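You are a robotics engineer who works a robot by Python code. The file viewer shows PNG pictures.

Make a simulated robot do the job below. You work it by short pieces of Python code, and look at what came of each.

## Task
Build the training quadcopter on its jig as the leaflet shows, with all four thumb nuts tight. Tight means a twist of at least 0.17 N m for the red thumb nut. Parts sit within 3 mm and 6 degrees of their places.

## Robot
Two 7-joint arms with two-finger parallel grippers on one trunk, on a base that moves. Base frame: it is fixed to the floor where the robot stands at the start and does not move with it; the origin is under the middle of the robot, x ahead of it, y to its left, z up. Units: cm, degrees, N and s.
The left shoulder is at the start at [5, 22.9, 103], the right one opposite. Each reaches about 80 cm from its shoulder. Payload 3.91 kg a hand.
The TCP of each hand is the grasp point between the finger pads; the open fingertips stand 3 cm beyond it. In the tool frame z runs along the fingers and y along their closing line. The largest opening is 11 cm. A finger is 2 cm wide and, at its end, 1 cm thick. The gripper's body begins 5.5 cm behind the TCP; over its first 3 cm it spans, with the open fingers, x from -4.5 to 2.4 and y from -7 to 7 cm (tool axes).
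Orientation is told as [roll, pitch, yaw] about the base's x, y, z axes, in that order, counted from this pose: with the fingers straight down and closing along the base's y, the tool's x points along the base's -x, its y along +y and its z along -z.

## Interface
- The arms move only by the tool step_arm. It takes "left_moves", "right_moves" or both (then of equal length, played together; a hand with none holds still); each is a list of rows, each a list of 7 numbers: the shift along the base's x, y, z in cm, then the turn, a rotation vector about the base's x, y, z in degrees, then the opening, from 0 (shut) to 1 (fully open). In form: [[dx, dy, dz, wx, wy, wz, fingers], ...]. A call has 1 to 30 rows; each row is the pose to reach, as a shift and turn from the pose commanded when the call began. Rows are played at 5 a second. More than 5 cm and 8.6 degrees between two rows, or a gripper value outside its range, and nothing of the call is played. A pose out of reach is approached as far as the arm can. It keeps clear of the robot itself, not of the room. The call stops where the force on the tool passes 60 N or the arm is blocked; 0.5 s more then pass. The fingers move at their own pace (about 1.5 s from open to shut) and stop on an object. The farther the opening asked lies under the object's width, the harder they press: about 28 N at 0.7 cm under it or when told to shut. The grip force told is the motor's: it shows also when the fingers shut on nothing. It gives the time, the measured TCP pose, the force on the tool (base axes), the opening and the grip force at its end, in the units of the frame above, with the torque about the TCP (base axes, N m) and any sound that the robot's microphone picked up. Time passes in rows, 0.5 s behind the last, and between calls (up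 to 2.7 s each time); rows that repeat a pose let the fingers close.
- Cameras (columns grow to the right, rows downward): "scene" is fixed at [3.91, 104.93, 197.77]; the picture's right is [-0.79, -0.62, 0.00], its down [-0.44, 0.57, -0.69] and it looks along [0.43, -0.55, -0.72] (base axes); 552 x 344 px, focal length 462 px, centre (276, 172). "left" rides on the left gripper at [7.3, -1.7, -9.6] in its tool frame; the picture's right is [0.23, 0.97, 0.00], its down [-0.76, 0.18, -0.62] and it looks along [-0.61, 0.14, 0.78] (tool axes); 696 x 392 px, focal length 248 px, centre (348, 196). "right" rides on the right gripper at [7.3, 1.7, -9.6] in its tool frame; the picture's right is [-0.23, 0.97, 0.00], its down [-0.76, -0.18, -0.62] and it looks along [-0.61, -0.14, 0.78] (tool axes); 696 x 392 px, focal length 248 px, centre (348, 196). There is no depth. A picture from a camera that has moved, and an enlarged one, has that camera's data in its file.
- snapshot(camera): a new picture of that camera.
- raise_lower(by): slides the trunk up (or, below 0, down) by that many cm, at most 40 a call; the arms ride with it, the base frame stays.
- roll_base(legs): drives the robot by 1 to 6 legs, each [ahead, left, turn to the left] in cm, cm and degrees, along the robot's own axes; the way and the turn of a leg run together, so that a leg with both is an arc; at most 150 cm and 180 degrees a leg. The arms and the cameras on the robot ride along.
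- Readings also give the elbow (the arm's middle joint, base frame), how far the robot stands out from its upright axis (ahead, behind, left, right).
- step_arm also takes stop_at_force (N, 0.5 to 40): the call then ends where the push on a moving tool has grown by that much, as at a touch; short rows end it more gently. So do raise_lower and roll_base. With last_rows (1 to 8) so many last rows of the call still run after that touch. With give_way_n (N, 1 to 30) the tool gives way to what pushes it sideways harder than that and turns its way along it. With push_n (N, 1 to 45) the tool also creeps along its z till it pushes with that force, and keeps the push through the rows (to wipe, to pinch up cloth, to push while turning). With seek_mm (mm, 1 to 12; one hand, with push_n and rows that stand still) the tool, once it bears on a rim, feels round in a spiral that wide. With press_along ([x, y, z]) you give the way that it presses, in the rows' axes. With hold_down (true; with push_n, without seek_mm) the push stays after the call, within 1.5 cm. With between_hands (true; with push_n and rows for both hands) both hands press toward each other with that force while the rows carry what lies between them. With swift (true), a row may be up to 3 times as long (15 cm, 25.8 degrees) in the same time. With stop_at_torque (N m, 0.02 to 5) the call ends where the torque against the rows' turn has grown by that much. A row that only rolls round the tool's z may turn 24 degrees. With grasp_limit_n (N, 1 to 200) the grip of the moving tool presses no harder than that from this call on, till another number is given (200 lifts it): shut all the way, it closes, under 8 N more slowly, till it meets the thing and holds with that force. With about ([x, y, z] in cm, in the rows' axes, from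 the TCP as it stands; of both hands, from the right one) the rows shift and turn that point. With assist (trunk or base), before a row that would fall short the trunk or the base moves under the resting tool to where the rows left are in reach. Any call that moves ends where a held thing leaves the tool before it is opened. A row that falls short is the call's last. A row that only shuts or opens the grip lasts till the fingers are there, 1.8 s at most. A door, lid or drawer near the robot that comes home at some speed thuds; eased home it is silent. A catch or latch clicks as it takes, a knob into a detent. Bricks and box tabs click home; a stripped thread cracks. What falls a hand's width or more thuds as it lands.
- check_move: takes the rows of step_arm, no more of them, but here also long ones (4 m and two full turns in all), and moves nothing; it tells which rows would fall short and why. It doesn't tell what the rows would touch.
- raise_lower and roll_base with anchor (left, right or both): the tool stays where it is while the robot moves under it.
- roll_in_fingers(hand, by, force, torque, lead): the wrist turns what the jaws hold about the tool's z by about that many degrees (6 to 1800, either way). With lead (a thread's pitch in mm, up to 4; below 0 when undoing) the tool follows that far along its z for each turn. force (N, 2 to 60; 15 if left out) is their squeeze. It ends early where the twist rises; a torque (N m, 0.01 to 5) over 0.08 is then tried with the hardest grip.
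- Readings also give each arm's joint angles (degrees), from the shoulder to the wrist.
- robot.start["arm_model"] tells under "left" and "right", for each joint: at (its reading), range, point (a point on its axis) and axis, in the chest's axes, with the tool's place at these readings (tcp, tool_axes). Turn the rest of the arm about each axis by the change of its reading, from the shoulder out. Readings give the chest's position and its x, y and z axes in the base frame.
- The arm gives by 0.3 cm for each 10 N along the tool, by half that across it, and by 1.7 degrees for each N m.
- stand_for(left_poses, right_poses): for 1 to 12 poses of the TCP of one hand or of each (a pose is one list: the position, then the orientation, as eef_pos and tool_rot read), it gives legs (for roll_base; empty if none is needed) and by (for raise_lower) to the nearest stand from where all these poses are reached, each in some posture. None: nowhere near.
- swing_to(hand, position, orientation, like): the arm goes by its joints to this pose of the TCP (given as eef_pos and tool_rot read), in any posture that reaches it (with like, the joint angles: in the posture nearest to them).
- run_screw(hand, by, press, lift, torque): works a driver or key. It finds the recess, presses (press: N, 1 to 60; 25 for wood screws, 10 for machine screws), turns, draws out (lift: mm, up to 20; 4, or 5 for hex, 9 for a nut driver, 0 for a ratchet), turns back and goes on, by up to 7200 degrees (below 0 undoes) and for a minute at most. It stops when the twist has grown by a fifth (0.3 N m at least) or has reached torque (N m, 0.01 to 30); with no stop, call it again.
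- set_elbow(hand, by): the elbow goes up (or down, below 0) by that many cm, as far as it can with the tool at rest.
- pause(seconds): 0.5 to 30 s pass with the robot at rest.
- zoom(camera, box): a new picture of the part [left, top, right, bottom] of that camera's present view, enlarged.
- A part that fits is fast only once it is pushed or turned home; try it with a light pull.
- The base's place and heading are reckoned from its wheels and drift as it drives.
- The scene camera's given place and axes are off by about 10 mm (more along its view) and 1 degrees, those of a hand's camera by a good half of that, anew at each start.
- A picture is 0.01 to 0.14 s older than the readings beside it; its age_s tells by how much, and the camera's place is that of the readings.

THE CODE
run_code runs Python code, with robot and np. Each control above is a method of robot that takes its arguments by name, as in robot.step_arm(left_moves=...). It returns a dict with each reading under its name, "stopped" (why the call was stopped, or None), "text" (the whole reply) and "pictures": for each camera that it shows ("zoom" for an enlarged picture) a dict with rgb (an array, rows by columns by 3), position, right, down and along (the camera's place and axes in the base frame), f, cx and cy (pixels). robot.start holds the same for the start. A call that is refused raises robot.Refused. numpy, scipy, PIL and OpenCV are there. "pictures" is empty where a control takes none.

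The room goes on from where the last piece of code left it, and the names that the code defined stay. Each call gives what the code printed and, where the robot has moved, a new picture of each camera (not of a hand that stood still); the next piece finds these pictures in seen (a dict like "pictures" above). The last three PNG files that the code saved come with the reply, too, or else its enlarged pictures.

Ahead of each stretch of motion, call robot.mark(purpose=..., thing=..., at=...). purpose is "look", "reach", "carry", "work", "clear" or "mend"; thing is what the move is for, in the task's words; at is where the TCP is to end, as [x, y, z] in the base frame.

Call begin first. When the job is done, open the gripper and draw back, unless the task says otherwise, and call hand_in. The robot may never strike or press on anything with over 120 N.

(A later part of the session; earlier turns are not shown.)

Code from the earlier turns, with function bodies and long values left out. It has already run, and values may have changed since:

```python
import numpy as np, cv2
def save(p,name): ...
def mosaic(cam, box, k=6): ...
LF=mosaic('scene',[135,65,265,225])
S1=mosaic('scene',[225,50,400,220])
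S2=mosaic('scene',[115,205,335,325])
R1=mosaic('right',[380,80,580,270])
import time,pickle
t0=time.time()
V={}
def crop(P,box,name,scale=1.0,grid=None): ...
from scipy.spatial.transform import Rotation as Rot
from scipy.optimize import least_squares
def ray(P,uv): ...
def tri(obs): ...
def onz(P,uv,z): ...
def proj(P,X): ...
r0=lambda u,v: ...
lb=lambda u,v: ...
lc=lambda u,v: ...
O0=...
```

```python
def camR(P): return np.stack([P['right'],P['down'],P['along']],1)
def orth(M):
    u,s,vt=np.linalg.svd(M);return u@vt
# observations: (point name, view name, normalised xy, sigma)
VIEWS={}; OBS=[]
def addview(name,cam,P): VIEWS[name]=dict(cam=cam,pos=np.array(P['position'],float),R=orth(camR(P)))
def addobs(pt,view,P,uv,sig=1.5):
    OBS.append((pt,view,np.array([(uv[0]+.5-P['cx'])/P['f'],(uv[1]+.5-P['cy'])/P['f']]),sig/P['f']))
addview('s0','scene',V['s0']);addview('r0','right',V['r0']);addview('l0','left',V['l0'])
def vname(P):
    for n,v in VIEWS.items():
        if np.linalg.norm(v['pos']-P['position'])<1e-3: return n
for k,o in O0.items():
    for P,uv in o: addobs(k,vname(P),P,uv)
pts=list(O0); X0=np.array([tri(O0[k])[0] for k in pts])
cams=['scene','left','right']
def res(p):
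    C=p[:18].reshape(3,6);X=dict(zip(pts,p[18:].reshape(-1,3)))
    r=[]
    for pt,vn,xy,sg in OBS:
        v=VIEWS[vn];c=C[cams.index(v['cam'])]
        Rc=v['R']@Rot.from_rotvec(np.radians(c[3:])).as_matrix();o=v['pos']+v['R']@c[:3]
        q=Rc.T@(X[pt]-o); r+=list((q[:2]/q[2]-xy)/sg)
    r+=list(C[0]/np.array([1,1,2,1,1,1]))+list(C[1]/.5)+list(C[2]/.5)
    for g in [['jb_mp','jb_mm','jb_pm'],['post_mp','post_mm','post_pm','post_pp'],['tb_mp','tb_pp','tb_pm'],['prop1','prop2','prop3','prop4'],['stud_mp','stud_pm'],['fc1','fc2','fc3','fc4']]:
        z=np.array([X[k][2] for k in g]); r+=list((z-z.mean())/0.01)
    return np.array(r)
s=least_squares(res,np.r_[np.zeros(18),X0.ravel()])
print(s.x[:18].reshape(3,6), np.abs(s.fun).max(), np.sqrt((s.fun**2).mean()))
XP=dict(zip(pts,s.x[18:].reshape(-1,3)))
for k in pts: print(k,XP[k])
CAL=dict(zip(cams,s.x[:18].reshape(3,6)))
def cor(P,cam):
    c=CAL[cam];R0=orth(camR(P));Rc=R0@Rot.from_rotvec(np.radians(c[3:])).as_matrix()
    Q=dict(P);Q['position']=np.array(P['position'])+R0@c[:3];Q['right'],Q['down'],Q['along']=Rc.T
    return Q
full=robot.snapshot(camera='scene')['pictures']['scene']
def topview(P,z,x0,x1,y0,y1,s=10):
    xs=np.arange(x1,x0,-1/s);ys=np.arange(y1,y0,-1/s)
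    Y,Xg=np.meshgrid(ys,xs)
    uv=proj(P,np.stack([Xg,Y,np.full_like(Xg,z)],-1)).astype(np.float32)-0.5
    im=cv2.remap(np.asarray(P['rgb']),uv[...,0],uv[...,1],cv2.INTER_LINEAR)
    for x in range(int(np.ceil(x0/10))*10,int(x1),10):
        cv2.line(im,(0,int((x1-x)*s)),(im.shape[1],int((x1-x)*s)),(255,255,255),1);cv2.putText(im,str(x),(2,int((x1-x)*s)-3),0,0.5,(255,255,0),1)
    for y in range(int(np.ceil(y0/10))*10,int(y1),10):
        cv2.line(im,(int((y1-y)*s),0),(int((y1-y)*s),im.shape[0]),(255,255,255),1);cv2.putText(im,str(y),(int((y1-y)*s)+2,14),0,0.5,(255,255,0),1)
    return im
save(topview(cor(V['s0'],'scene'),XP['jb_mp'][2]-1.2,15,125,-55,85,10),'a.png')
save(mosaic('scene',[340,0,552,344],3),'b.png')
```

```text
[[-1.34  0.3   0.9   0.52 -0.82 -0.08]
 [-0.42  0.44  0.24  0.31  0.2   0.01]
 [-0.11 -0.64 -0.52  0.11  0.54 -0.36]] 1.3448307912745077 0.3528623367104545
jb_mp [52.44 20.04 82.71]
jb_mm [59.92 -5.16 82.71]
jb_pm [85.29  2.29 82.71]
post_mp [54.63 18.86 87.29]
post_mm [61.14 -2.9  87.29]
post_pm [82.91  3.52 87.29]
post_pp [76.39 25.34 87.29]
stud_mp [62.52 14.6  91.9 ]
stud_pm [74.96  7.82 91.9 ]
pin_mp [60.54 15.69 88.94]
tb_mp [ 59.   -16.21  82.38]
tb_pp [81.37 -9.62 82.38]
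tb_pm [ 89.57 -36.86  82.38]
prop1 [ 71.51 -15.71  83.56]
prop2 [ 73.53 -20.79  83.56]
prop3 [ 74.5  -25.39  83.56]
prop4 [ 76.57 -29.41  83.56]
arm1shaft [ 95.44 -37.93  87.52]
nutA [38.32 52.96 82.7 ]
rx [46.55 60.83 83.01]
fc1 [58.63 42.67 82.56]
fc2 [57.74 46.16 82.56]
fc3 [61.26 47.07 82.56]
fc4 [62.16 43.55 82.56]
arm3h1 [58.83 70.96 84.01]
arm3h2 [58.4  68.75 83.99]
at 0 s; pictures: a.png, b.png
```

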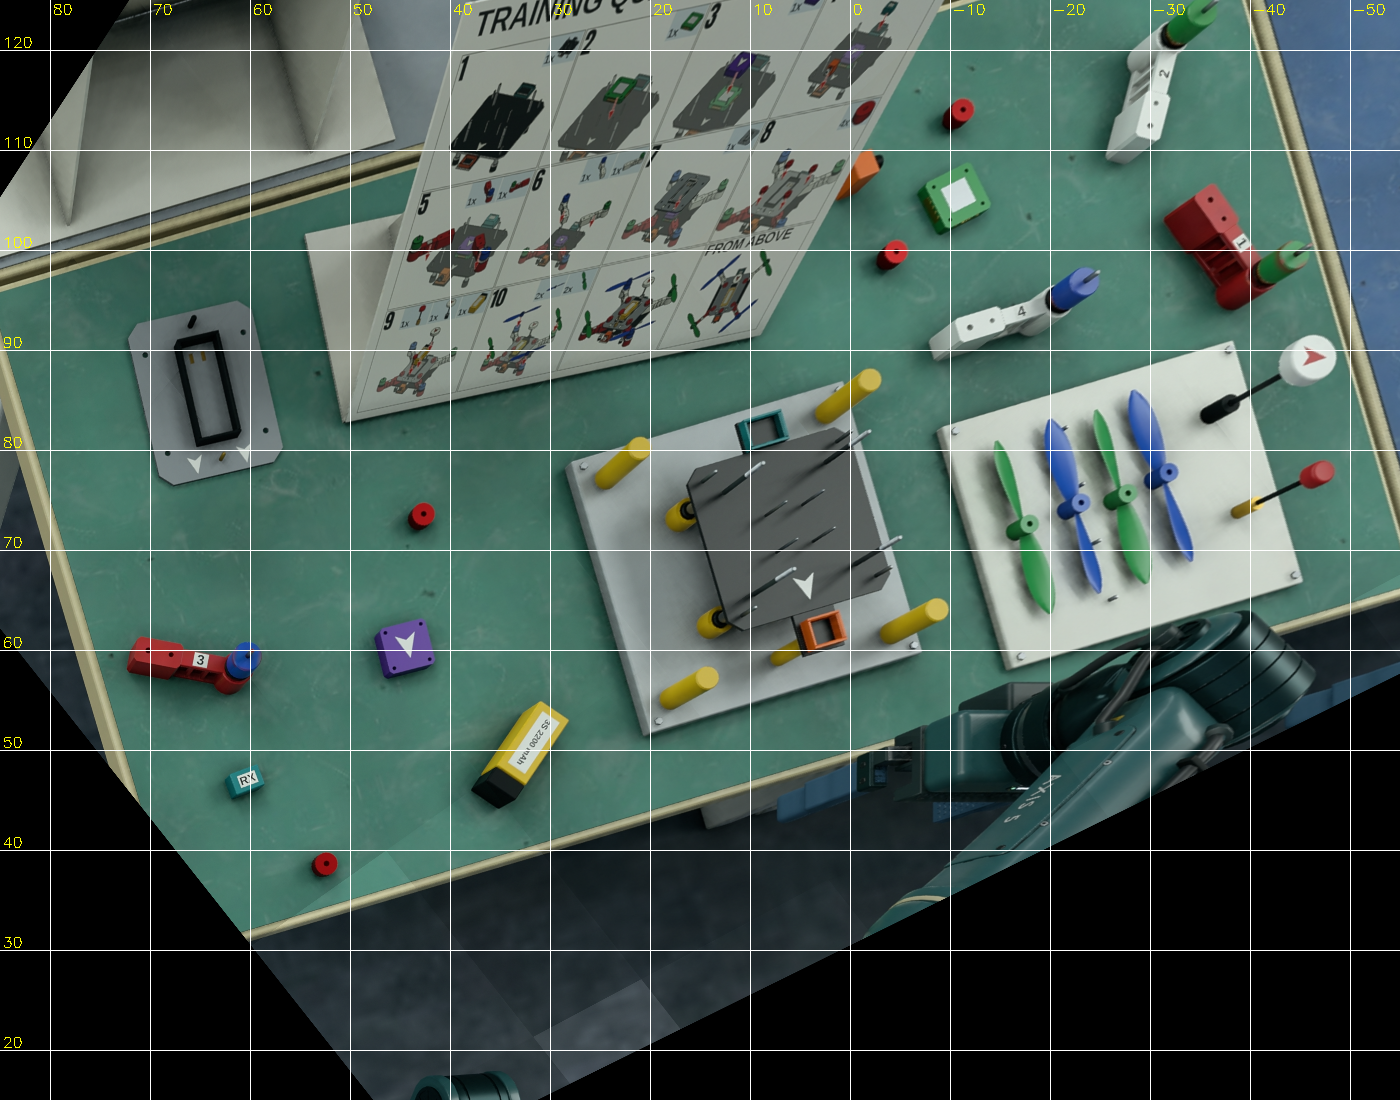

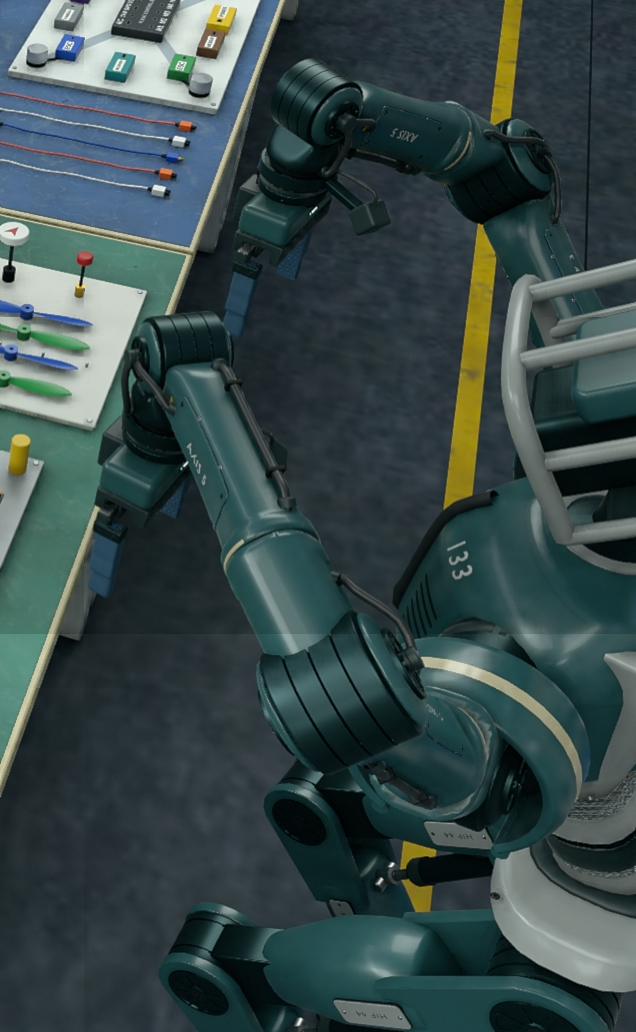

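```python
def sf(**k):
    try:
        r=robot.stand_for(**k); return r['text']
    except robot.Refused as e: return 'REF '+str(e)
for n,p in dict(arm2=[114,-28,85],nutD=[113,-10.5,85],cam=[107,0,85],esc=[105,-10,85],nutC=[99,-4,85],arm4=[93,-14,85],arm1=[99,-35,85],jig=[69,11,92]).items():
    print(n,sf(right_poses=[p+[0,0,16]]))
for n,p in dict(top=[86,64.5,85],arm3=[59,66,85],jig=[69,11,92]).items():
    print(n,sf(left_poses=[p+[0,0,16]]))
save(mosaic('right',[0,0,696,392],2),'a.png')
save(mosaic('left',[0,0,696,392],2),'b.png')
save(mosaic('scene',[0,0,552,344],3),'c.png')
```

```text
arm2 legs: [[37.5, -37.5, 0.0], [0.0, 0.0, 90.0]]
by: 0.0
nutD legs: [[37.5, -22.5, 0.0], [0.0, 0.0, 90.0]]
by: -10.0
cam legs: [[37.5, -22.5, 0.0], [0.0, 0.0, 90.0]]
by: -10.0
esc legs: [[37.5, -22.5, 0.0], [0.0, 0.0, 90.0]]
by: -10.0
nutC legs: [[30.0, -7.5, 0.0], [0.0, 0.0, 60.0]]
by: -10.0
arm4 legs: [[37.5, -7.5, 0.0], [0.0, 0.0, 15.0]]
by: 0.0
arm1 legs: [[37.5, -22.5, 0.0], [0.0, 0.0, 30.0]]
by: 0.0
jig legs: [[22.5, 15.0, 0.0]]
by: 0.0
top legs: [[22.5, 30.0, 0.0], [0.0, 0.0, -60.0]]
by: -10.0
arm3 legs: [[15.0, 15.0, 0.0]]
by: 0.0
jig legs: [[22.5, 0.0, 0.0]]
by: 0.0
at 0 s; pictures: scene, a.png, b.png, c.png
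```

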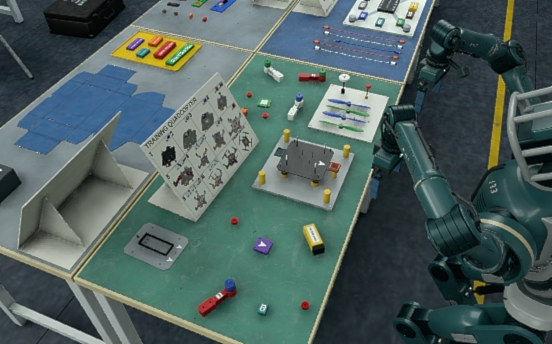

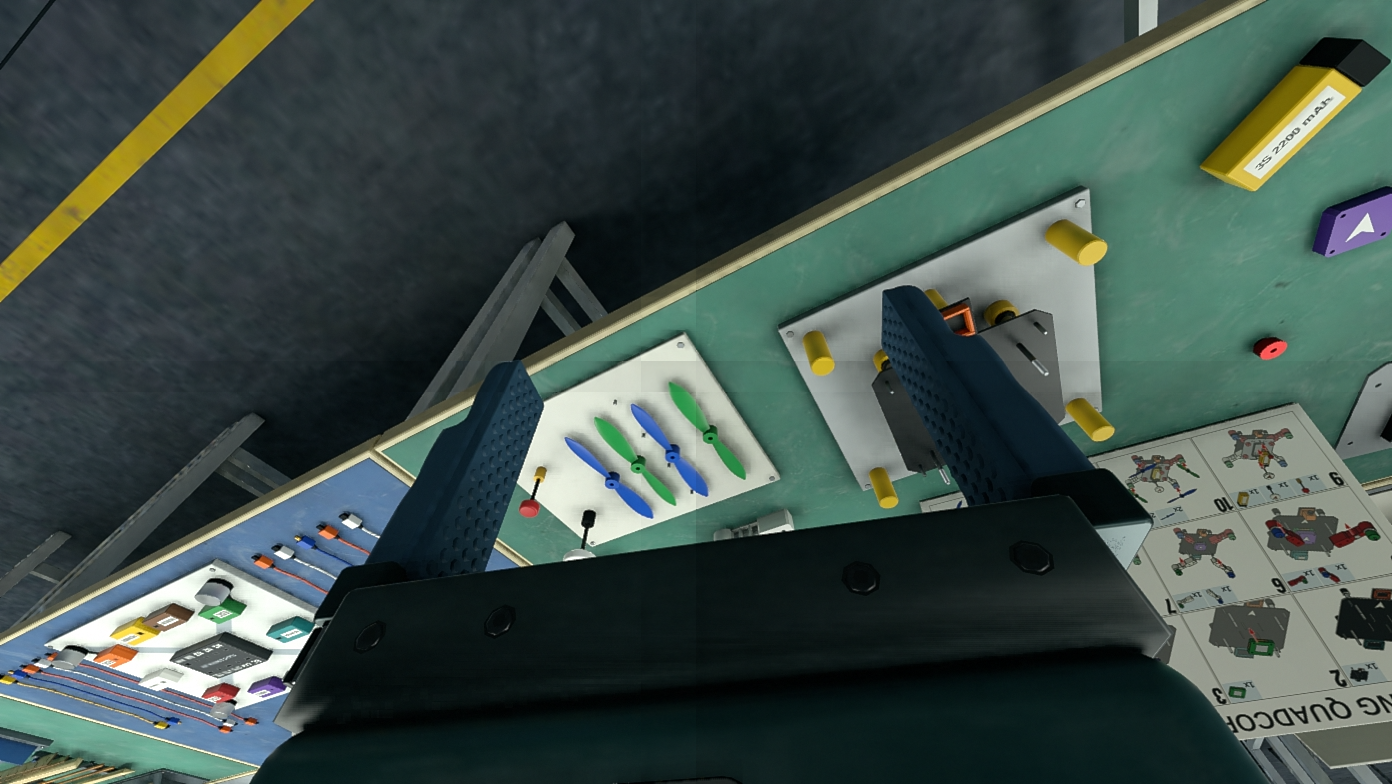

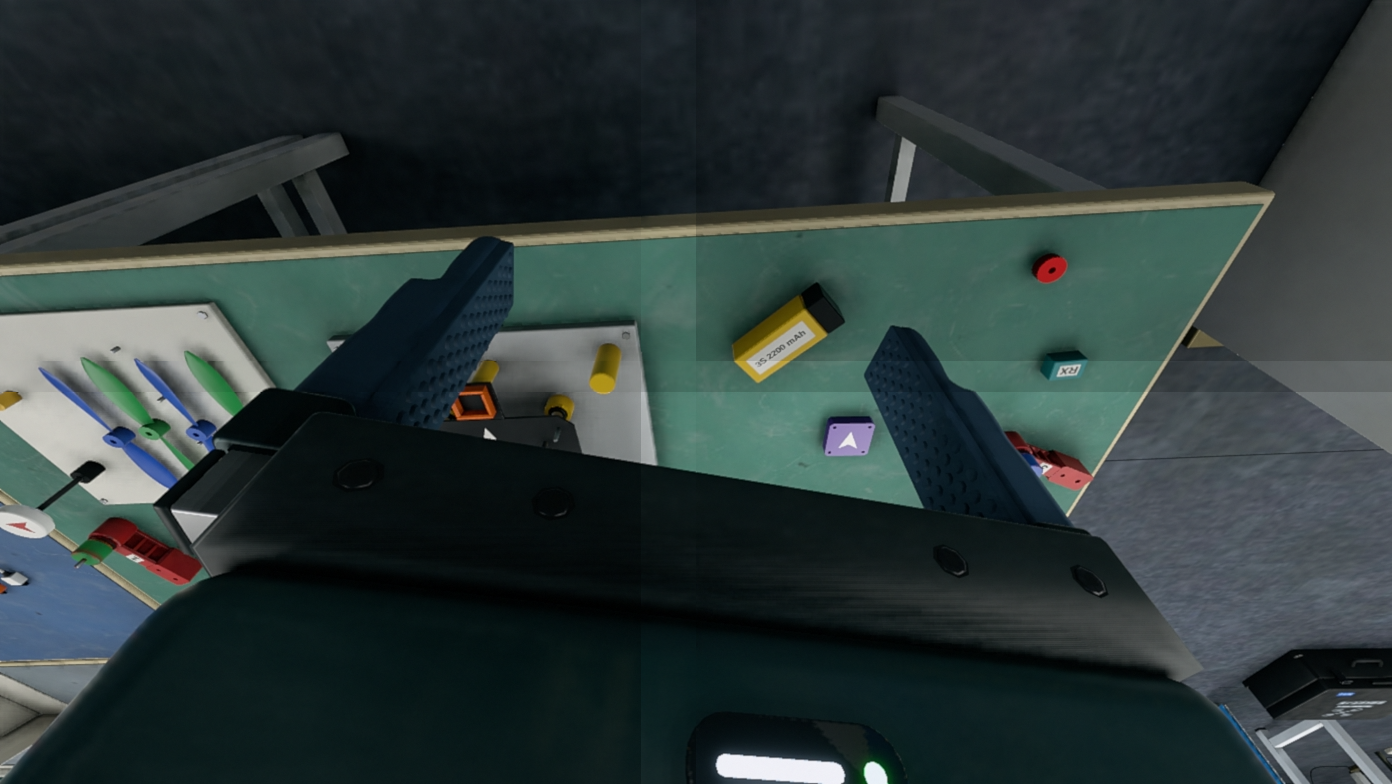

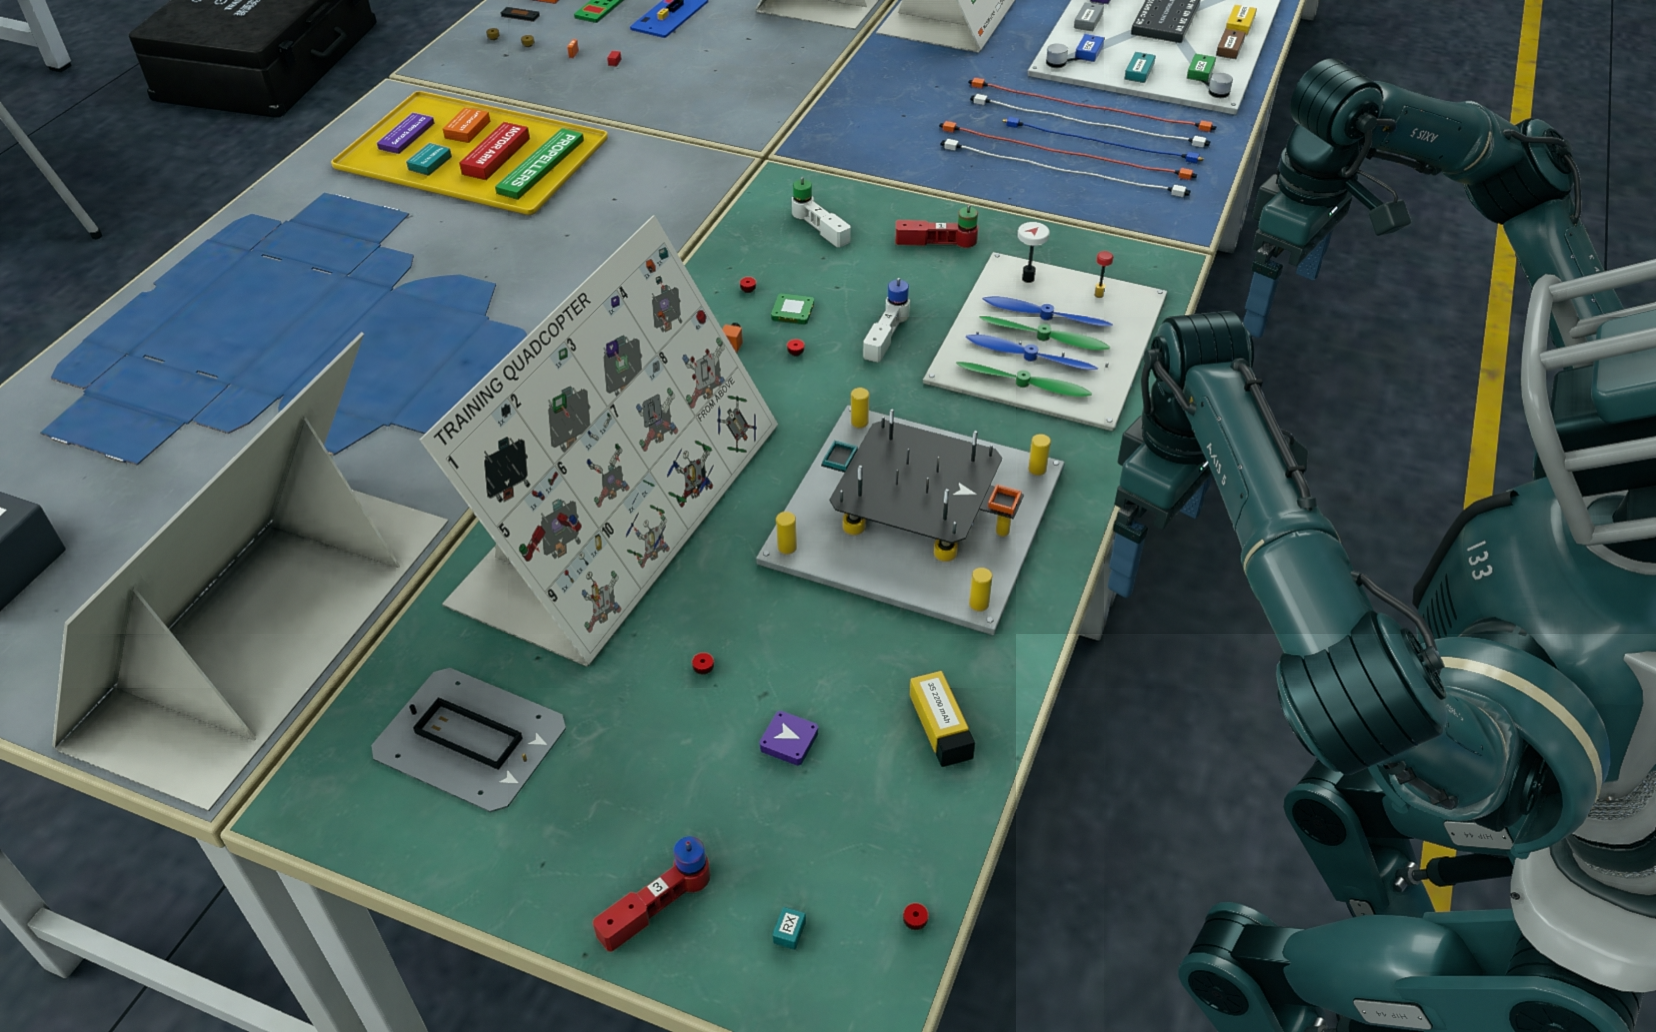

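```python
TH=np.radians(16.4); EU=np.array([np.cos(TH),np.sin(TH),0]); EV=np.array([-np.sin(TH),np.cos(TH),0])
def uvw(u,v,z): return u*EU+v*EV+np.array([0,0,z])
def touv(p): return np.array([p[0]*EU[0]+p[1]*EU[1],p[0]*EV[0]+p[1]*EV[1]]+list(p[2:]))
for vc in [-16,-8,0]:
  for U in [88,92,95,97,99,101]:
    try:
        r=robot.stand_for(left_poses=[list(uvw(U,vc+23,85))+[0,0,16]],right_poses=[list(uvw(U,vc-23,85))+[0,0,16]])
        lg=r.get('legs')
        print(vc,U,lg,r.get('by'),touv(lg[0][:2]) if lg else '')
    except robot.Refused as e: print('REF',e)
Sc=cor(V['s0'],'scene')
F3=mosaic('scene',[340,120,552,344],4); save(F3,'a.png')
```

```text
-16 88 [[37.5, -7.5, 0.0], [0.0, 0.0, 15.0]] 0.0 [ 33.86 -17.78]
-16 92 [[37.5, -7.5, 0.0], [0.0, 0.0, 15.0]] 0.0 [ 33.86 -17.78]
-16 95 [[37.5, -7.5, 0.0], [0.0, 0.0, 15.0]] 0.0 [ 33.86 -17.78]
-16 97 None None 
-16 99 None None 
-16 101 None None 
-8 88 [[37.5, -7.5, 0.0], [0.0, 0.0, 15.0]] 0.0 [ 33.86 -17.78]
-8 92 [[37.5, -7.5, 0.0], [0.0, 0.0, 15.0]] 0.0 [ 33.86 -17.78]
-8 95 [[37.5, -7.5, 0.0], [0.0, 0.0, 15.0]] 0.0 [ 33.86 -17.78]
-8 97 None None 
-8 99 None None 
-8 101 None None 
0 88 [[30.0, 15.0, 0.0], [0.0, 0.0, 15.0]] 0.0 [33.01  5.92]
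0 92 [[30.0, 15.0, 0.0], [0.0, 0.0, 15.0]] 0.0 [33.01  5.92]
0 95 [[30.0, 15.0, 0.0], [0.0, 0.0, 15.0]] 0.0 [33.01  5.92]
0 97 None None 
0 99 None None 
0 101 None None
at 0 s; pictures: scene, a.png
```

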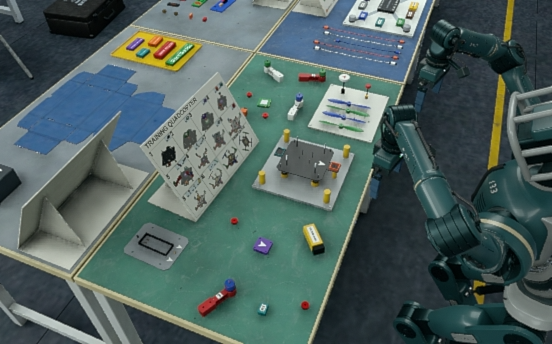

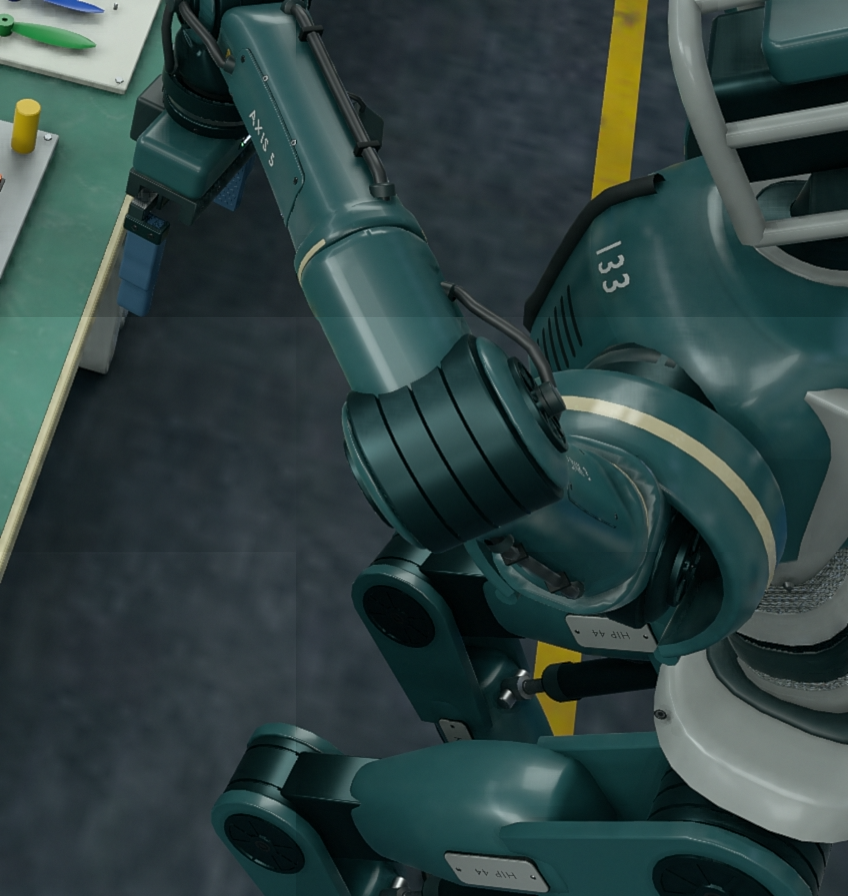

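```python
AM=robot.start['arm_model']
R0T=np.array([[-1,0,0],[0,1,0],[0,0,-1.]])
def Rtool(rpy): return Rot.from_euler('xyz',rpy,degrees=True).as_matrix()@R0T
def rpy_of(Rm): return Rot.from_matrix(Rm@R0T.T).as_euler('xyz',degrees=True)
def fk(hand,q,full=False):
    m=AM[hand];Rm=np.eye(3);t=np.zeros(3);P=[];A=[]
    for i in range(7):
        a=np.array(m['axis'][i]);a=a/np.linalg.norm(a);p=np.array(m['point'][i])
        P.append(Rm@p+t);A.append(Rm@a)
        Ri=Rot.from_rotvec(a*np.radians(q[i]-m['at'][i])).as_matrix()
        t=Rm@(p-Ri@p)+t;Rm=Rm@Ri
    pos=Rm@np.array(m['tcp'])+t;Rt=Rm@orth(np.array(m['tool_axes']).T)
    return (pos,Rt,np.array(P),np.array(A)) if full else (pos,Rt)
def ik(hand,pos,Rt,q0,w=0.002):
    rg=np.array(AM[hand]['range'])
    def f(q):
        p,Rr=fk(hand,q);return np.r_[p-pos,Rot.from_matrix(Rr@Rt.T).as_rotvec()*30,w*(q-q0)]
    s=least_squares(f,np.clip(q0,rg[:,0]+1.1,rg[:,1]-1.1),bounds=(rg[:,0]+1,rg[:,1]-1))
    return s.x,np.linalg.norm(s.fun[:6])
for hand in ['left','right']:
    p0=np.array(robot.start[hand+'_eef_pos']); sy=22.9 if hand=='left' else -22.9
    for X in [58,61,63,64.5,66]:
        d=np.array([X,sy,85])-p0
        r=robot.check_move(**{hand+'_moves':[list(d)+[0,0,0,1]]})
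        print(hand,X,r['text'])
        q,e=ik(hand,np.array([X,sy,85-103.]),R0T,np.array(AM[hand]['at']));print('   ',q,round(e,2),fk(hand,q,True)[2][3])
print(r.keys())
```

```text
left 58 left hand would fall short: row 1 (row 1: joint 1, 2 at its end (1 is at the shoulder); short by 3.9 cm and 0.0 degrees; another posture of the arm reaches the last pose; with assist the robot looks for a place from which the rows are in reach)
    [-65.   146.    51.11  78.34 116.04 -69.    33.11] 3.24 [29.61 38.94 10.1 ]
left 61 left hand would fall short: row 1 (row 1: joint 1, 2 at its end (1 is at the shoulder); short by 7.5 cm and 0.0 degrees; another posture of the arm reaches the last pose; with assist the robot looks for a place from which the rows are in reach)
    [-65.   146.    50.76  75.92 116.71 -67.67  30.73] 5.42 [29.61 38.95 10.09]
left 63 left hand would fall short: row 1 (row 1: joint 1, 2 at its end (1 is at the shoulder); short by 9.6 cm and 0.0 degrees; another posture of the arm reaches the last pose; with assist the robot looks for a place from which the rows are in reach)
    [-65.   146.    50.54  74.49 117.09 -66.72  29.33] 6.91 [29.61 38.96 10.08]
left 64.5 left hand would fall short: row 1 (row 1: joint 1, 2 at its end (1 is at the shoulder); short by 11.1 cm and 0.0 degrees; another posture of the arm reaches the last pose; with assist the robot looks for a place from which the rows are in reach)
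    [-65.   146.    50.38  73.51 117.34 -65.97  28.38] 8.04 [29.61 38.96 10.08]
left 66 left hand would fall short: row 1 (row 1: joint 1, 2 at its end (1 is at the shoulder); short by 13.0 cm and 0.0 degrees; another posture of the arm reaches the last pose; with assist the robot looks for a place from which the rows are in reach)
    [-65.   146.    50.22  72.59 117.57 -65.21  27.49] 9.19 [29.61 38.96 10.07]
right 58 every row is in reach
    [  97.33   32.5  -101.53   67.26  -81.34   85.45 -146.21] 0.0 [ 32.03 -37.9    3.08]
right 61 every row is in reach
    [  96.25   26.43 -101.63   54.76  -80.3    86.06 -152.58] 0.0 [ 33.51 -34.94   2.72]
right 63 every row is in reach
    [  95.33   21.36 -101.8    44.31  -79.47   86.73 -157.88] 0.0 [ 34.5  -32.37   2.35]
right 64.5 every row is in reach
    [  94.4    16.37 -102.04   34.01  -78.68   87.51 -163.07] 0.0 [ 35.24 -29.76   1.91]
right 66 every row is in reach
    [  91.54    8.67  -94.     17.7   -85.96   90.21 -171.  ] 0.1 [ 35.94 -25.6    0.7 ]
dict_keys(['stopped', 'text', 'every row is in reach', 'pictures'])
at 0 s; pictures: scene
```

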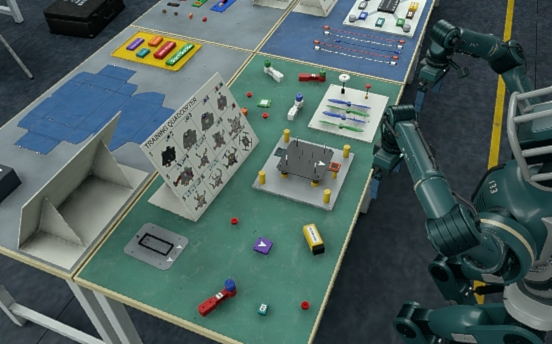

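```python
def shoulder(x,y,h,hand):
    c,s_=np.cos(np.radians(h)),np.sin(np.radians(h));sy=22.9 if hand=='left' else -22.9
    return np.array([x+5*c-sy*s_,y+5*s_+sy*c])
for (x,y,h) in [(37.5,-7.5,30),(37.5,-7.5,45),(37.5,-15,45),(37.5,-15,60),(37.5,0,30),(30,15,0),(30,15,-15),(30,7.5,-15)]:
    sl,sr=shoulder(x,y,h,'left'),shoulder(x,y,h,'right')
    def P(s_,a,hh=105): return [s_[0]+52*np.cos(np.radians(h+a)),s_[1]+52*np.sin(np.radians(h+a)),hh,0,0,h]
    r=robot.stand_for(left_poses=[P(sl,60,98),P(sl,-30,98)],right_poses=[P(sr,-60,98),P(sr,30,98)])
    print((x,y,h),touv([x,y]),r.get('legs'),r.get('by'))
S1c=cor(S1,'scene');S2c=cor(S2,'scene');LFc=cor(LF,'scene')
ZT=81.4
for n,P,uv,z in [('esc',S1c,(235,314),1),('esc c',S1c,(213,294),1),('esc c',S1c,(269,300),1),('esc c',S1c,(258,331),1),('esc c',S1c,(202,324),1),('nutC',S1c,(241,390),1.3),('nutD',S1c,(146,264),1.3),('cam',S1c,(115,360),3),('lens',S1c,(121,349),2),
  ('arm4 h1',S1c,(399,378),2.6),('arm4 h2',S1c,(412,360),2.6),('arm2 h1',S1c,(331,152),2.6),('arm2 h2',S1c,(311,138),2.6),('arm1 h1',S1c,(459,150),2.6),('arm1 h2',S1c,(491,151),2.6),
  ('gps',S1c,(707,255),1.3),('ant',S1c,(849,289),1.1),('nutB',S2c,(715,92),1.3),('top h',S2c,(226,136),.3),('top h',S2c,(387,203),.3),('top h',S2c,(271,355),.3),('top h',S2c,(106,281),.3),
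  ('bat',S2c,(1131,128),2.8),('bat',S2c,(1193,113),2.8),('bat',S2c,(1259,256),2.8),('bat',S2c,(1195,276),2.8),('leaf BL',LFc,(366,940),0),('leaf BR',LFc,(746,461),0)]:
    X=onz(P,uv,ZT+z);print(n,X,touv(X))
for k in XP: print(k,touv(XP[k]))
```

```text
(37.5, -7.5, 30) [ 33.86 -17.78] [[37.5, -7.5, 0.0], [0.0, 0.0, 15.0]] 10.0
(37.5, -7.5, 45) [ 33.86 -17.78] None None
(37.5, -15, 45) [ 31.74 -24.98] None None
(37.5, -15, 60) [ 31.74 -24.98] None None
(37.5, 0, 30) [ 35.97 -10.59] None None
(30, 15, 0) [33.01  5.92] [[30.0, 15.0, 0.0], [0.0, 0.0, 15.0]] 10.0
(30, 15, -15) [33.01  5.92] None None
(30, 7.5, -15) [30.9  -1.28] None None
esc [104.69  -9.76  82.4 ] [ 97.68 -38.92  82.4 ]
esc c [107.32 -10.57  82.4 ] [ 99.97 -40.44  82.4 ]
esc c [103.86 -12.4   82.4 ] [ 96.13 -41.22  82.4 ]
esc c [102.26  -9.26  82.4 ] [ 95.49 -37.76  82.4 ]
esc c [105.75  -7.53  82.4 ] [ 99.32 -37.08  82.4 ]
nutC [98.88 -3.38 82.7 ] [ 93.91 -31.16  82.7 ]
nutD [112.93 -10.06  82.7 ] [105.5  -41.53  82.7 ]
cam [106.01   0.91  84.4 ] [101.95 -29.06  84.4 ]
lens [107.37  -1.15  83.4 ] [102.67 -31.42  83.4 ]
arm4 h1 [90.48 -9.44 84.  ] [ 84.13 -34.6   84.  ]
arm4 h2 [ 90.95 -11.47  84.  ] [ 84.01 -36.68  84.  ]
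arm2 h1 [110.06 -27.12  84.  ] [ 97.92 -57.09  84.  ]
arm2 h2 [112.3  -27.64  84.  ] [ 99.93 -58.22  84.  ]
arm1 h1 [102.95 -32.96  84.  ] [ 89.45 -60.68  84.  ]
arm1 h2 [101.06 -34.26  84.  ] [ 87.27 -61.4   84.  ]
gps [ 82.88 -34.74  82.7 ] [ 69.7  -56.73  82.7 ]
ant [ 73.24 -37.63  82.5 ] [ 59.63 -56.78  82.5 ]
nutB [72.97 43.35 82.7 ] [82.24 20.98 82.7 ]
top h [91.7  60.78 81.7 ] [105.13  32.42  81.7 ]
top h [81.9  58.53 81.7 ] [95.1  33.02 81.7 ]
top h [79.64 68.33 81.7 ] [95.69 43.07 81.7 ]
top h [89.43 70.54 81.7 ] [105.71  42.42  81.7 ]
bat [53.79 32.75 84.2 ] [60.85 16.23 84.2 ]
bat [51.86 30.01 84.2 ] [58.22 14.15 84.2 ]
bat [44.2  35.24 84.2 ] [52.35 21.33 84.2 ]
bat [45.98 38.14 84.2 ] [54.88 23.61 84.2 ]
leaf BL [82.92 50.54 81.4 ] [93.81 25.07 81.4 ]
leaf BR [91.48  9.08 81.4 ] [ 90.32 -17.11  81.4 ]
jb_mp [55.97  4.42 82.71]
jb_mm [ 56.03 -21.87  82.71]
jb_pm [ 82.47 -21.88  82.71]
post_mp [57.73  2.66 87.29]
post_mm [ 57.83 -20.04  87.29]
post_pm [ 80.53 -20.03  87.29]
post_pp [80.43  2.74 87.29]
stud_mp [64.1  -3.65 91.9 ]
stud_pm [ 74.12 -13.66  91.9 ]
pin_mp [62.5  -2.04 88.94]
tb_mp [ 52.03 -32.21  82.38]
tb_pp [ 75.34 -32.2   82.38]
tb_pm [ 75.52 -60.65  82.38]
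prop1 [ 64.17 -35.26  83.56]
prop2 [ 64.67 -40.71  83.56]
prop3 [ 64.3  -45.39  83.56]
prop4 [ 65.15 -49.83  83.56]
arm1shaft [ 80.85 -63.33  87.52]
nutA [51.72 39.99 82.7 ]
rx [61.83 45.22 83.01]
fc1 [68.29 24.38 82.56]
fc2 [68.42 27.98 82.56]
fc3 [72.05 27.86 82.56]
fc4 [71.93 24.23 82.56]
arm3h1 [76.47 51.47 84.01]
arm3h2 [75.43 49.46 83.99]
at 0 s; pictures: scene
```

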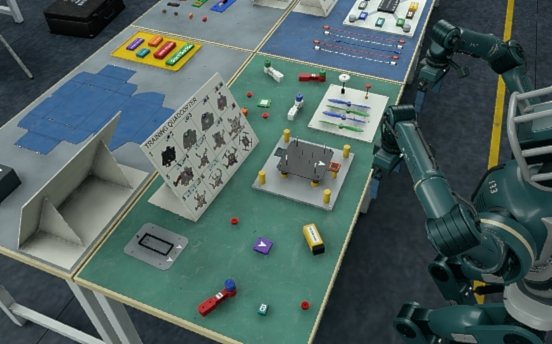

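```python
F3c=cor(F3,'scene')
def ony(P,uv,y):
    o,d=ray(P,uv);return o+d*(y-o[1])/d[1]
for n,uv in dict(pelvisfront=(655,720),chestfront=(525,320),kneeL=(265,845),kneeR=(398,617),kneeLfront=(213,820),hipL=(715,880),pelvisside=(790,840),waist=(708,660),thightop=(600,737)).items():
    print(n,[ony(F3c,uv,y) for y in (-10,0,10,17)])
def probe(x,y,h,by=0):
    sl,sr=shoulder(x,y,h,'left'),shoulder(x,y,h,'right')
    def P(s_,a,rr=55,hh=94): return [s_[0]+rr*np.cos(np.radians(h+a)),s_[1]+rr*np.sin(np.radians(h+a)),hh+by,0,0,h]
    r=robot.stand_for(left_poses=[P(sl,90),P(sl,0),P(sl,-20)],right_poses=[P(sr,-90),P(sr,0),P(sr,20)])
    return r.get('legs'),r.get('by')
t0=time.time()
for c in [(0,15,30),(0,15,45),(0,15,-15),(0,15,75),(37.5,-7.5,30),(37.5,-15,30),(37.5,-22.5,30),(37.5,-15,60),(37.5,-22.5,60),(30,-7.5,60),(37.5,-22.5,90),(37.5,-15,90),(30,7.5,0),(30,0,0),(30,0,-30),(30,7.5,-30),(22.5,15,-30),(30,0,-60)]:
    print(c,touv(c[:2]),probe(*c))
print(time.time()-t0)
```

```text
pelvisfront [array([ -5.73, -10.  ,  45.27]), array([-4.78,  0.  , 58.41]), array([-3.83, 10.  , 71.54]), array([-3.17, 17.  , 80.74])]
chestfront [array([ 17.85, -10.  ,  83.31]), array([16.75,  0.  , 93.15]), array([ 15.66,  10.  , 102.99]), array([ 14.89,  17.  , 109.88])]
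kneeL [array([ 20.47, -10.  , -13.76]), array([19.15,  0.  ,  4.49]), array([17.83, 10.  , 22.74]), array([16.9 , 17.  , 35.52])]
kneeR [array([ 17.4, -10. ,  39.4]), array([16.34,  0.  , 53.05]), array([15.29, 10.  , 66.69]), array([14.55, 17.  , 76.24])]
kneeLfront [array([ 27.03, -10.  , -15.65]), array([25.15,  0.  ,  2.76]), array([23.26, 10.  , 21.18]), array([21.93, 17.  , 34.07])]
hipL [array([-17.21, -10.  ,  28.24]), array([-15.26,   0.  ,  42.85]), array([-13.32,  10.  ,  57.46]), array([-11.96,  17.  ,  67.69])]
pelvisside [array([-19.65, -10.  ,  39.65]), array([-17.5 ,   0.  ,  53.28]), array([-15.34,  10.  ,  66.9 ]), array([-13.83,  17.  ,  76.44])]
waist [array([ -6.47, -10.  ,  56.33]), array([-5.46,  0.  , 68.5 ]), array([-4.44, 10.  , 80.68]), array([-3.74, 17.  , 89.21])]
thightop [array([ -2.81, -10.  ,  38.84]), array([-2.11,  0.  , 52.54]), array([-1.42, 10.  , 66.23]), array([-0.93, 17.  , 75.81])]
(0, 15, 30) [ 4.24 14.39] ([[7.5, 22.5, 0.0], [0.0, 0.0, 15.0]], 10.0)
(0, 15, 45) [ 4.24 14.39] (None, None)
(0, 15, -15) [ 4.24 14.39] ([[7.5, 15.0, 0.0], [0.0, 0.0, -15.0]], 10.0)
(0, 15, 75) [ 4.24 14.39] ([[0.0, 22.5, 0.0], [0.0, 0.0, 60.0]], 10.0)
(37.5, -7.5, 30) [ 33.86 -17.78] (None, None)
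(37.5, -15, 30) [ 31.74 -24.98] (None, None)
(37.5, -22.5, 30) [ 29.62 -32.17] ([[37.5, -22.5, 0.0], [0.0, 0.0, 30.0]], 10.0)
(37.5, -15, 60) [ 31.74 -24.98] (None, None)
(37.5, -22.5, 60) [ 29.62 -32.17] (None, None)
(30, -7.5, 60) [ 26.66 -15.67] (None, None)
(37.5, -22.5, 90) [ 29.62 -32.17] (None, None)
(37.5, -15, 90) [ 31.74 -24.98] (None, None)
(30, 7.5, 0) [30.9  -1.28] (None, None)
(30, 0, 0) [28.78 -8.47] ([[30.0, 0.0, 0.0]], 10.0)
(30, 0, -30) [28.78 -8.47] (None, None)
(30, 7.5, -30) [30.9  -1.28] (None, None)
(22.5, 15, -30) [25.82  8.04] ([[22.5, 15.0, 0.0], [0.0, 0.0, -30.0]], 10.0)
(30, 0, -60) [28.78 -8.47] (None, None)
5.401299715042114
at 0 s; pictures: scene
```

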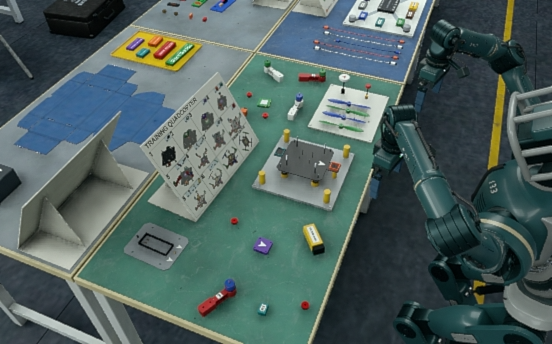

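```python
def pair(P,boxes,name,scale=1):
    ims=[np.asarray(P['rgb'])[b[1]:b[3],b[0]:b[2]] for b in boxes]
    h=max(i.shape[0] for i in ims)
    im=np.hstack([np.pad(i,((0,h-i.shape[0]),(0,0),(0,0))) for i in ims])
    im=(255*(im/255.)**0.55).astype(np.uint8)
    save(cv2.resize(im,None,fx=scale,fy=scale,interpolation=cv2.INTER_CUBIC),name)
pair(V['r0'],[(50,1000,700,1800),(1550,800,2200,1600)],'a.png',1.3)
pair(V['l0'],[(1000,180,1650,980),(2500,450,3150,1250)],'b.png',1.3)
```

```text
at 0 s; pictures: a.png, b.png
```

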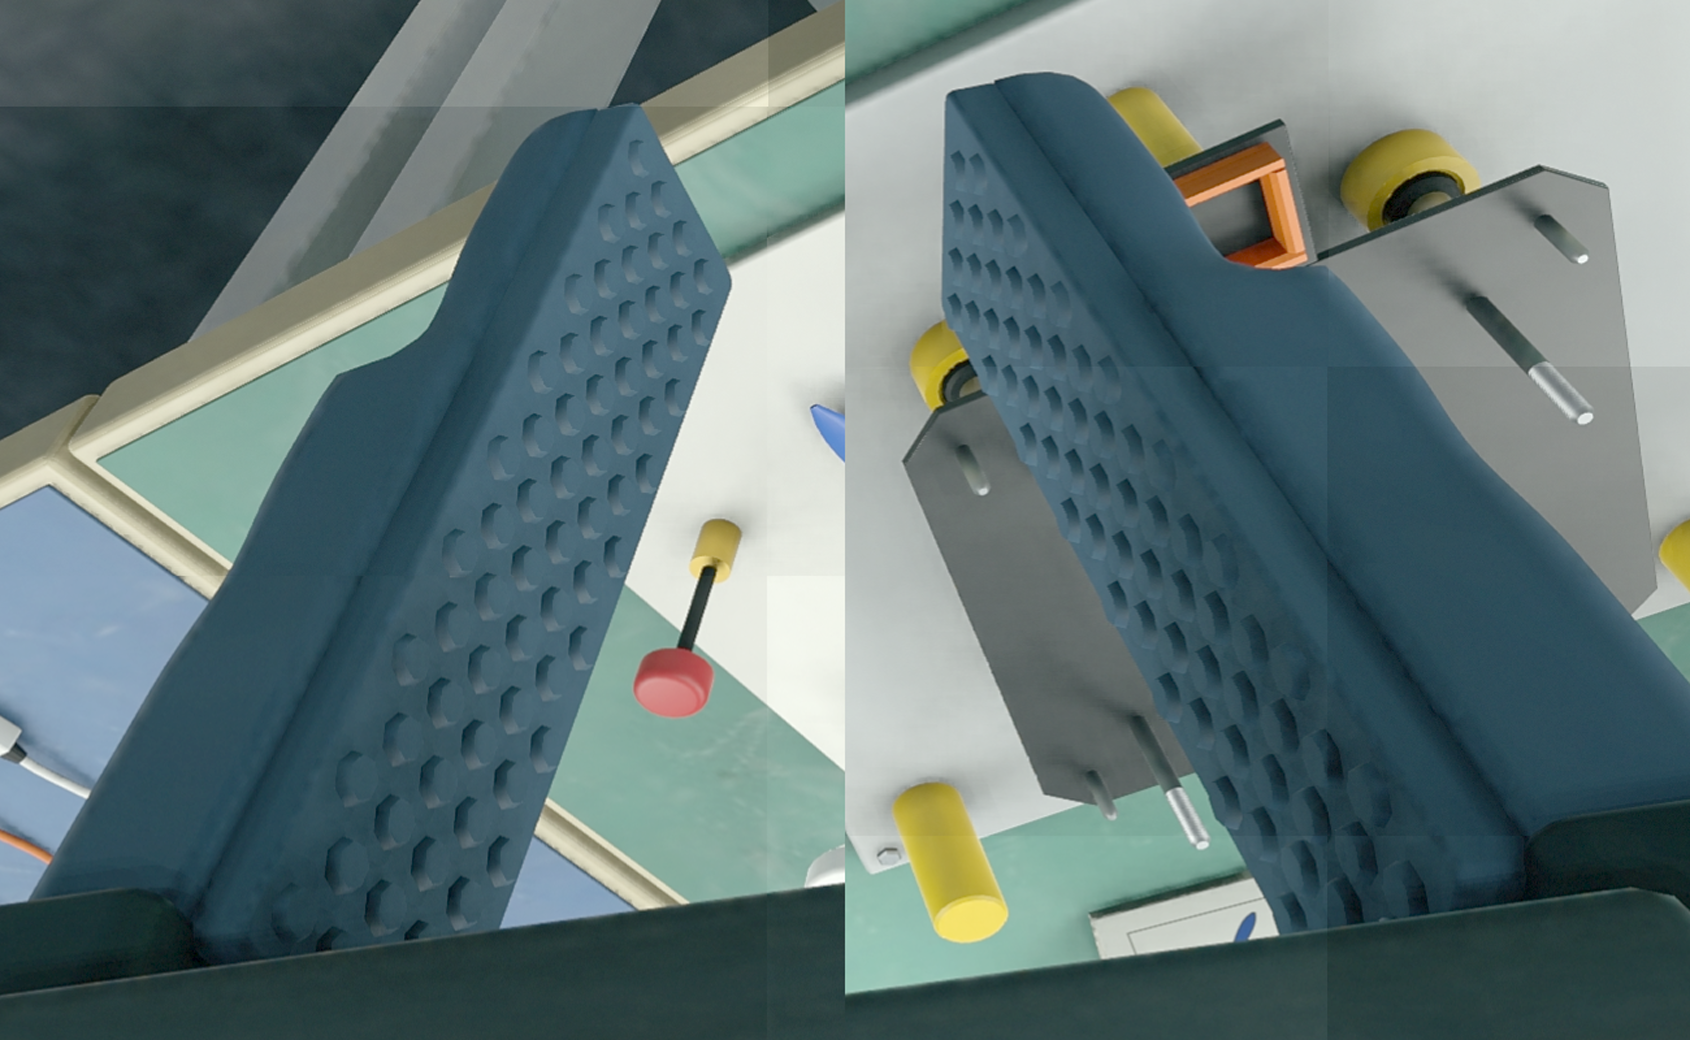

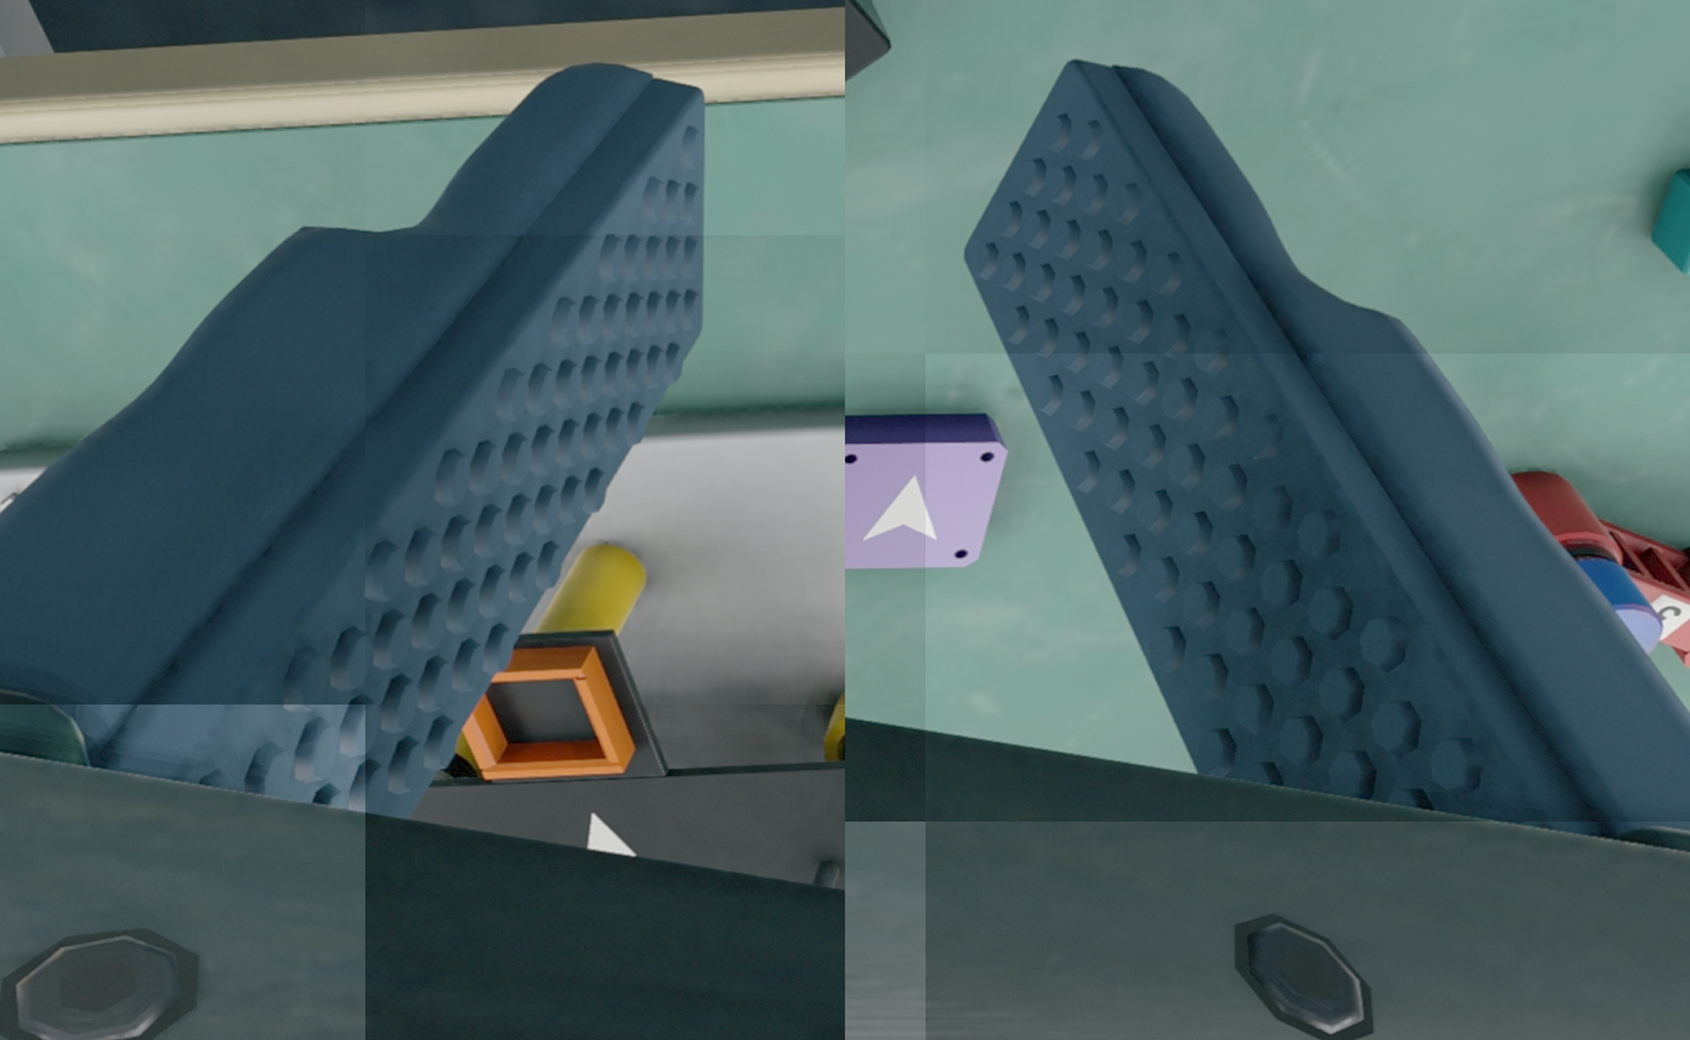

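```python
NOM={}
for h in ['left','right']:
    P=robot.start['pictures'][h];Rt=Rtool(robot.start[h+'_tool_rot']);p=np.array(robot.start[h+'_eef_pos'])
    print(h,Rt.T@(P['position']-p));print(np.round(Rt.T@camR(P),4).T.tolist())
    NOM[h]=(Rt.T@(P['position']-p),orth(Rt.T@camR(P)))
FC_={'right':[((638/1.3+50,103/1.3+1000),1,-1),((732/1.3+50,283/1.3+1000),-1,-1),(((946-845)/1.3+1550,92/1.3+800),1,1),(((942-845)/1.3+1550,305/1.3+800),-1,1)],
'left':[((704/1.3+1000,89/1.3+180),1,-1),((702/1.3+1000,328/1.3+180),-1,-1),(((1072-845)/1.3+2500,60/1.3+450),1,1),(((964-845)/1.3+2500,255/1.3+450),-1,1)]}
for h,vn in [('right','r0'),('left','l0')]:
    for P in (V[vn],cor(V[vn],h)):
        p=np.array(robot.start[h+'_eef_pos'])
        print(h,[ (onz(P,uv,p[2]-3)-p)*[-1,1,-1] for uv,_,_ in FC_[h]])
```

```text
left [ 7.27 -1.73 -9.44]
[[0.226, 0.9741, 0.0008], [-0.7611, 0.1771, -0.624], [-0.6079, 0.1404, 0.7815]]
right [ 7.45  1.62 -9.54]
[[-0.2275, 0.9738, 0.0004], [-0.7603, -0.1774, -0.6249], [-0.6085, -0.1425, 0.7806]]
right [array([ 0.16, -5.66,  3.  ]), array([-1.74, -5.71,  3.  ]), array([0.03, 5.22, 3.  ]), array([-1.82,  5.18,  3.  ])]
right [array([ 0.95, -5.44,  3.  ]), array([-0.95, -5.46,  3.  ]), array([0.9 , 5.43, 3.  ]), array([-0.95,  5.42,  3.  ])]
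left [array([ 1.34, -5.21,  3.  ]), array([-0.49, -5.22,  3.  ]), array([1.3 , 5.47, 3.  ]), array([-0.56,  5.48,  3.  ])]
left [array([ 0.81, -5.5 ,  3.  ]), array([-1.03, -5.5 ,  3.  ]), array([0.78, 5.24, 3.  ]), array([-1.08,  5.24,  3.  ])]
at 0 s; pictures: none, as the robot has not moved
```

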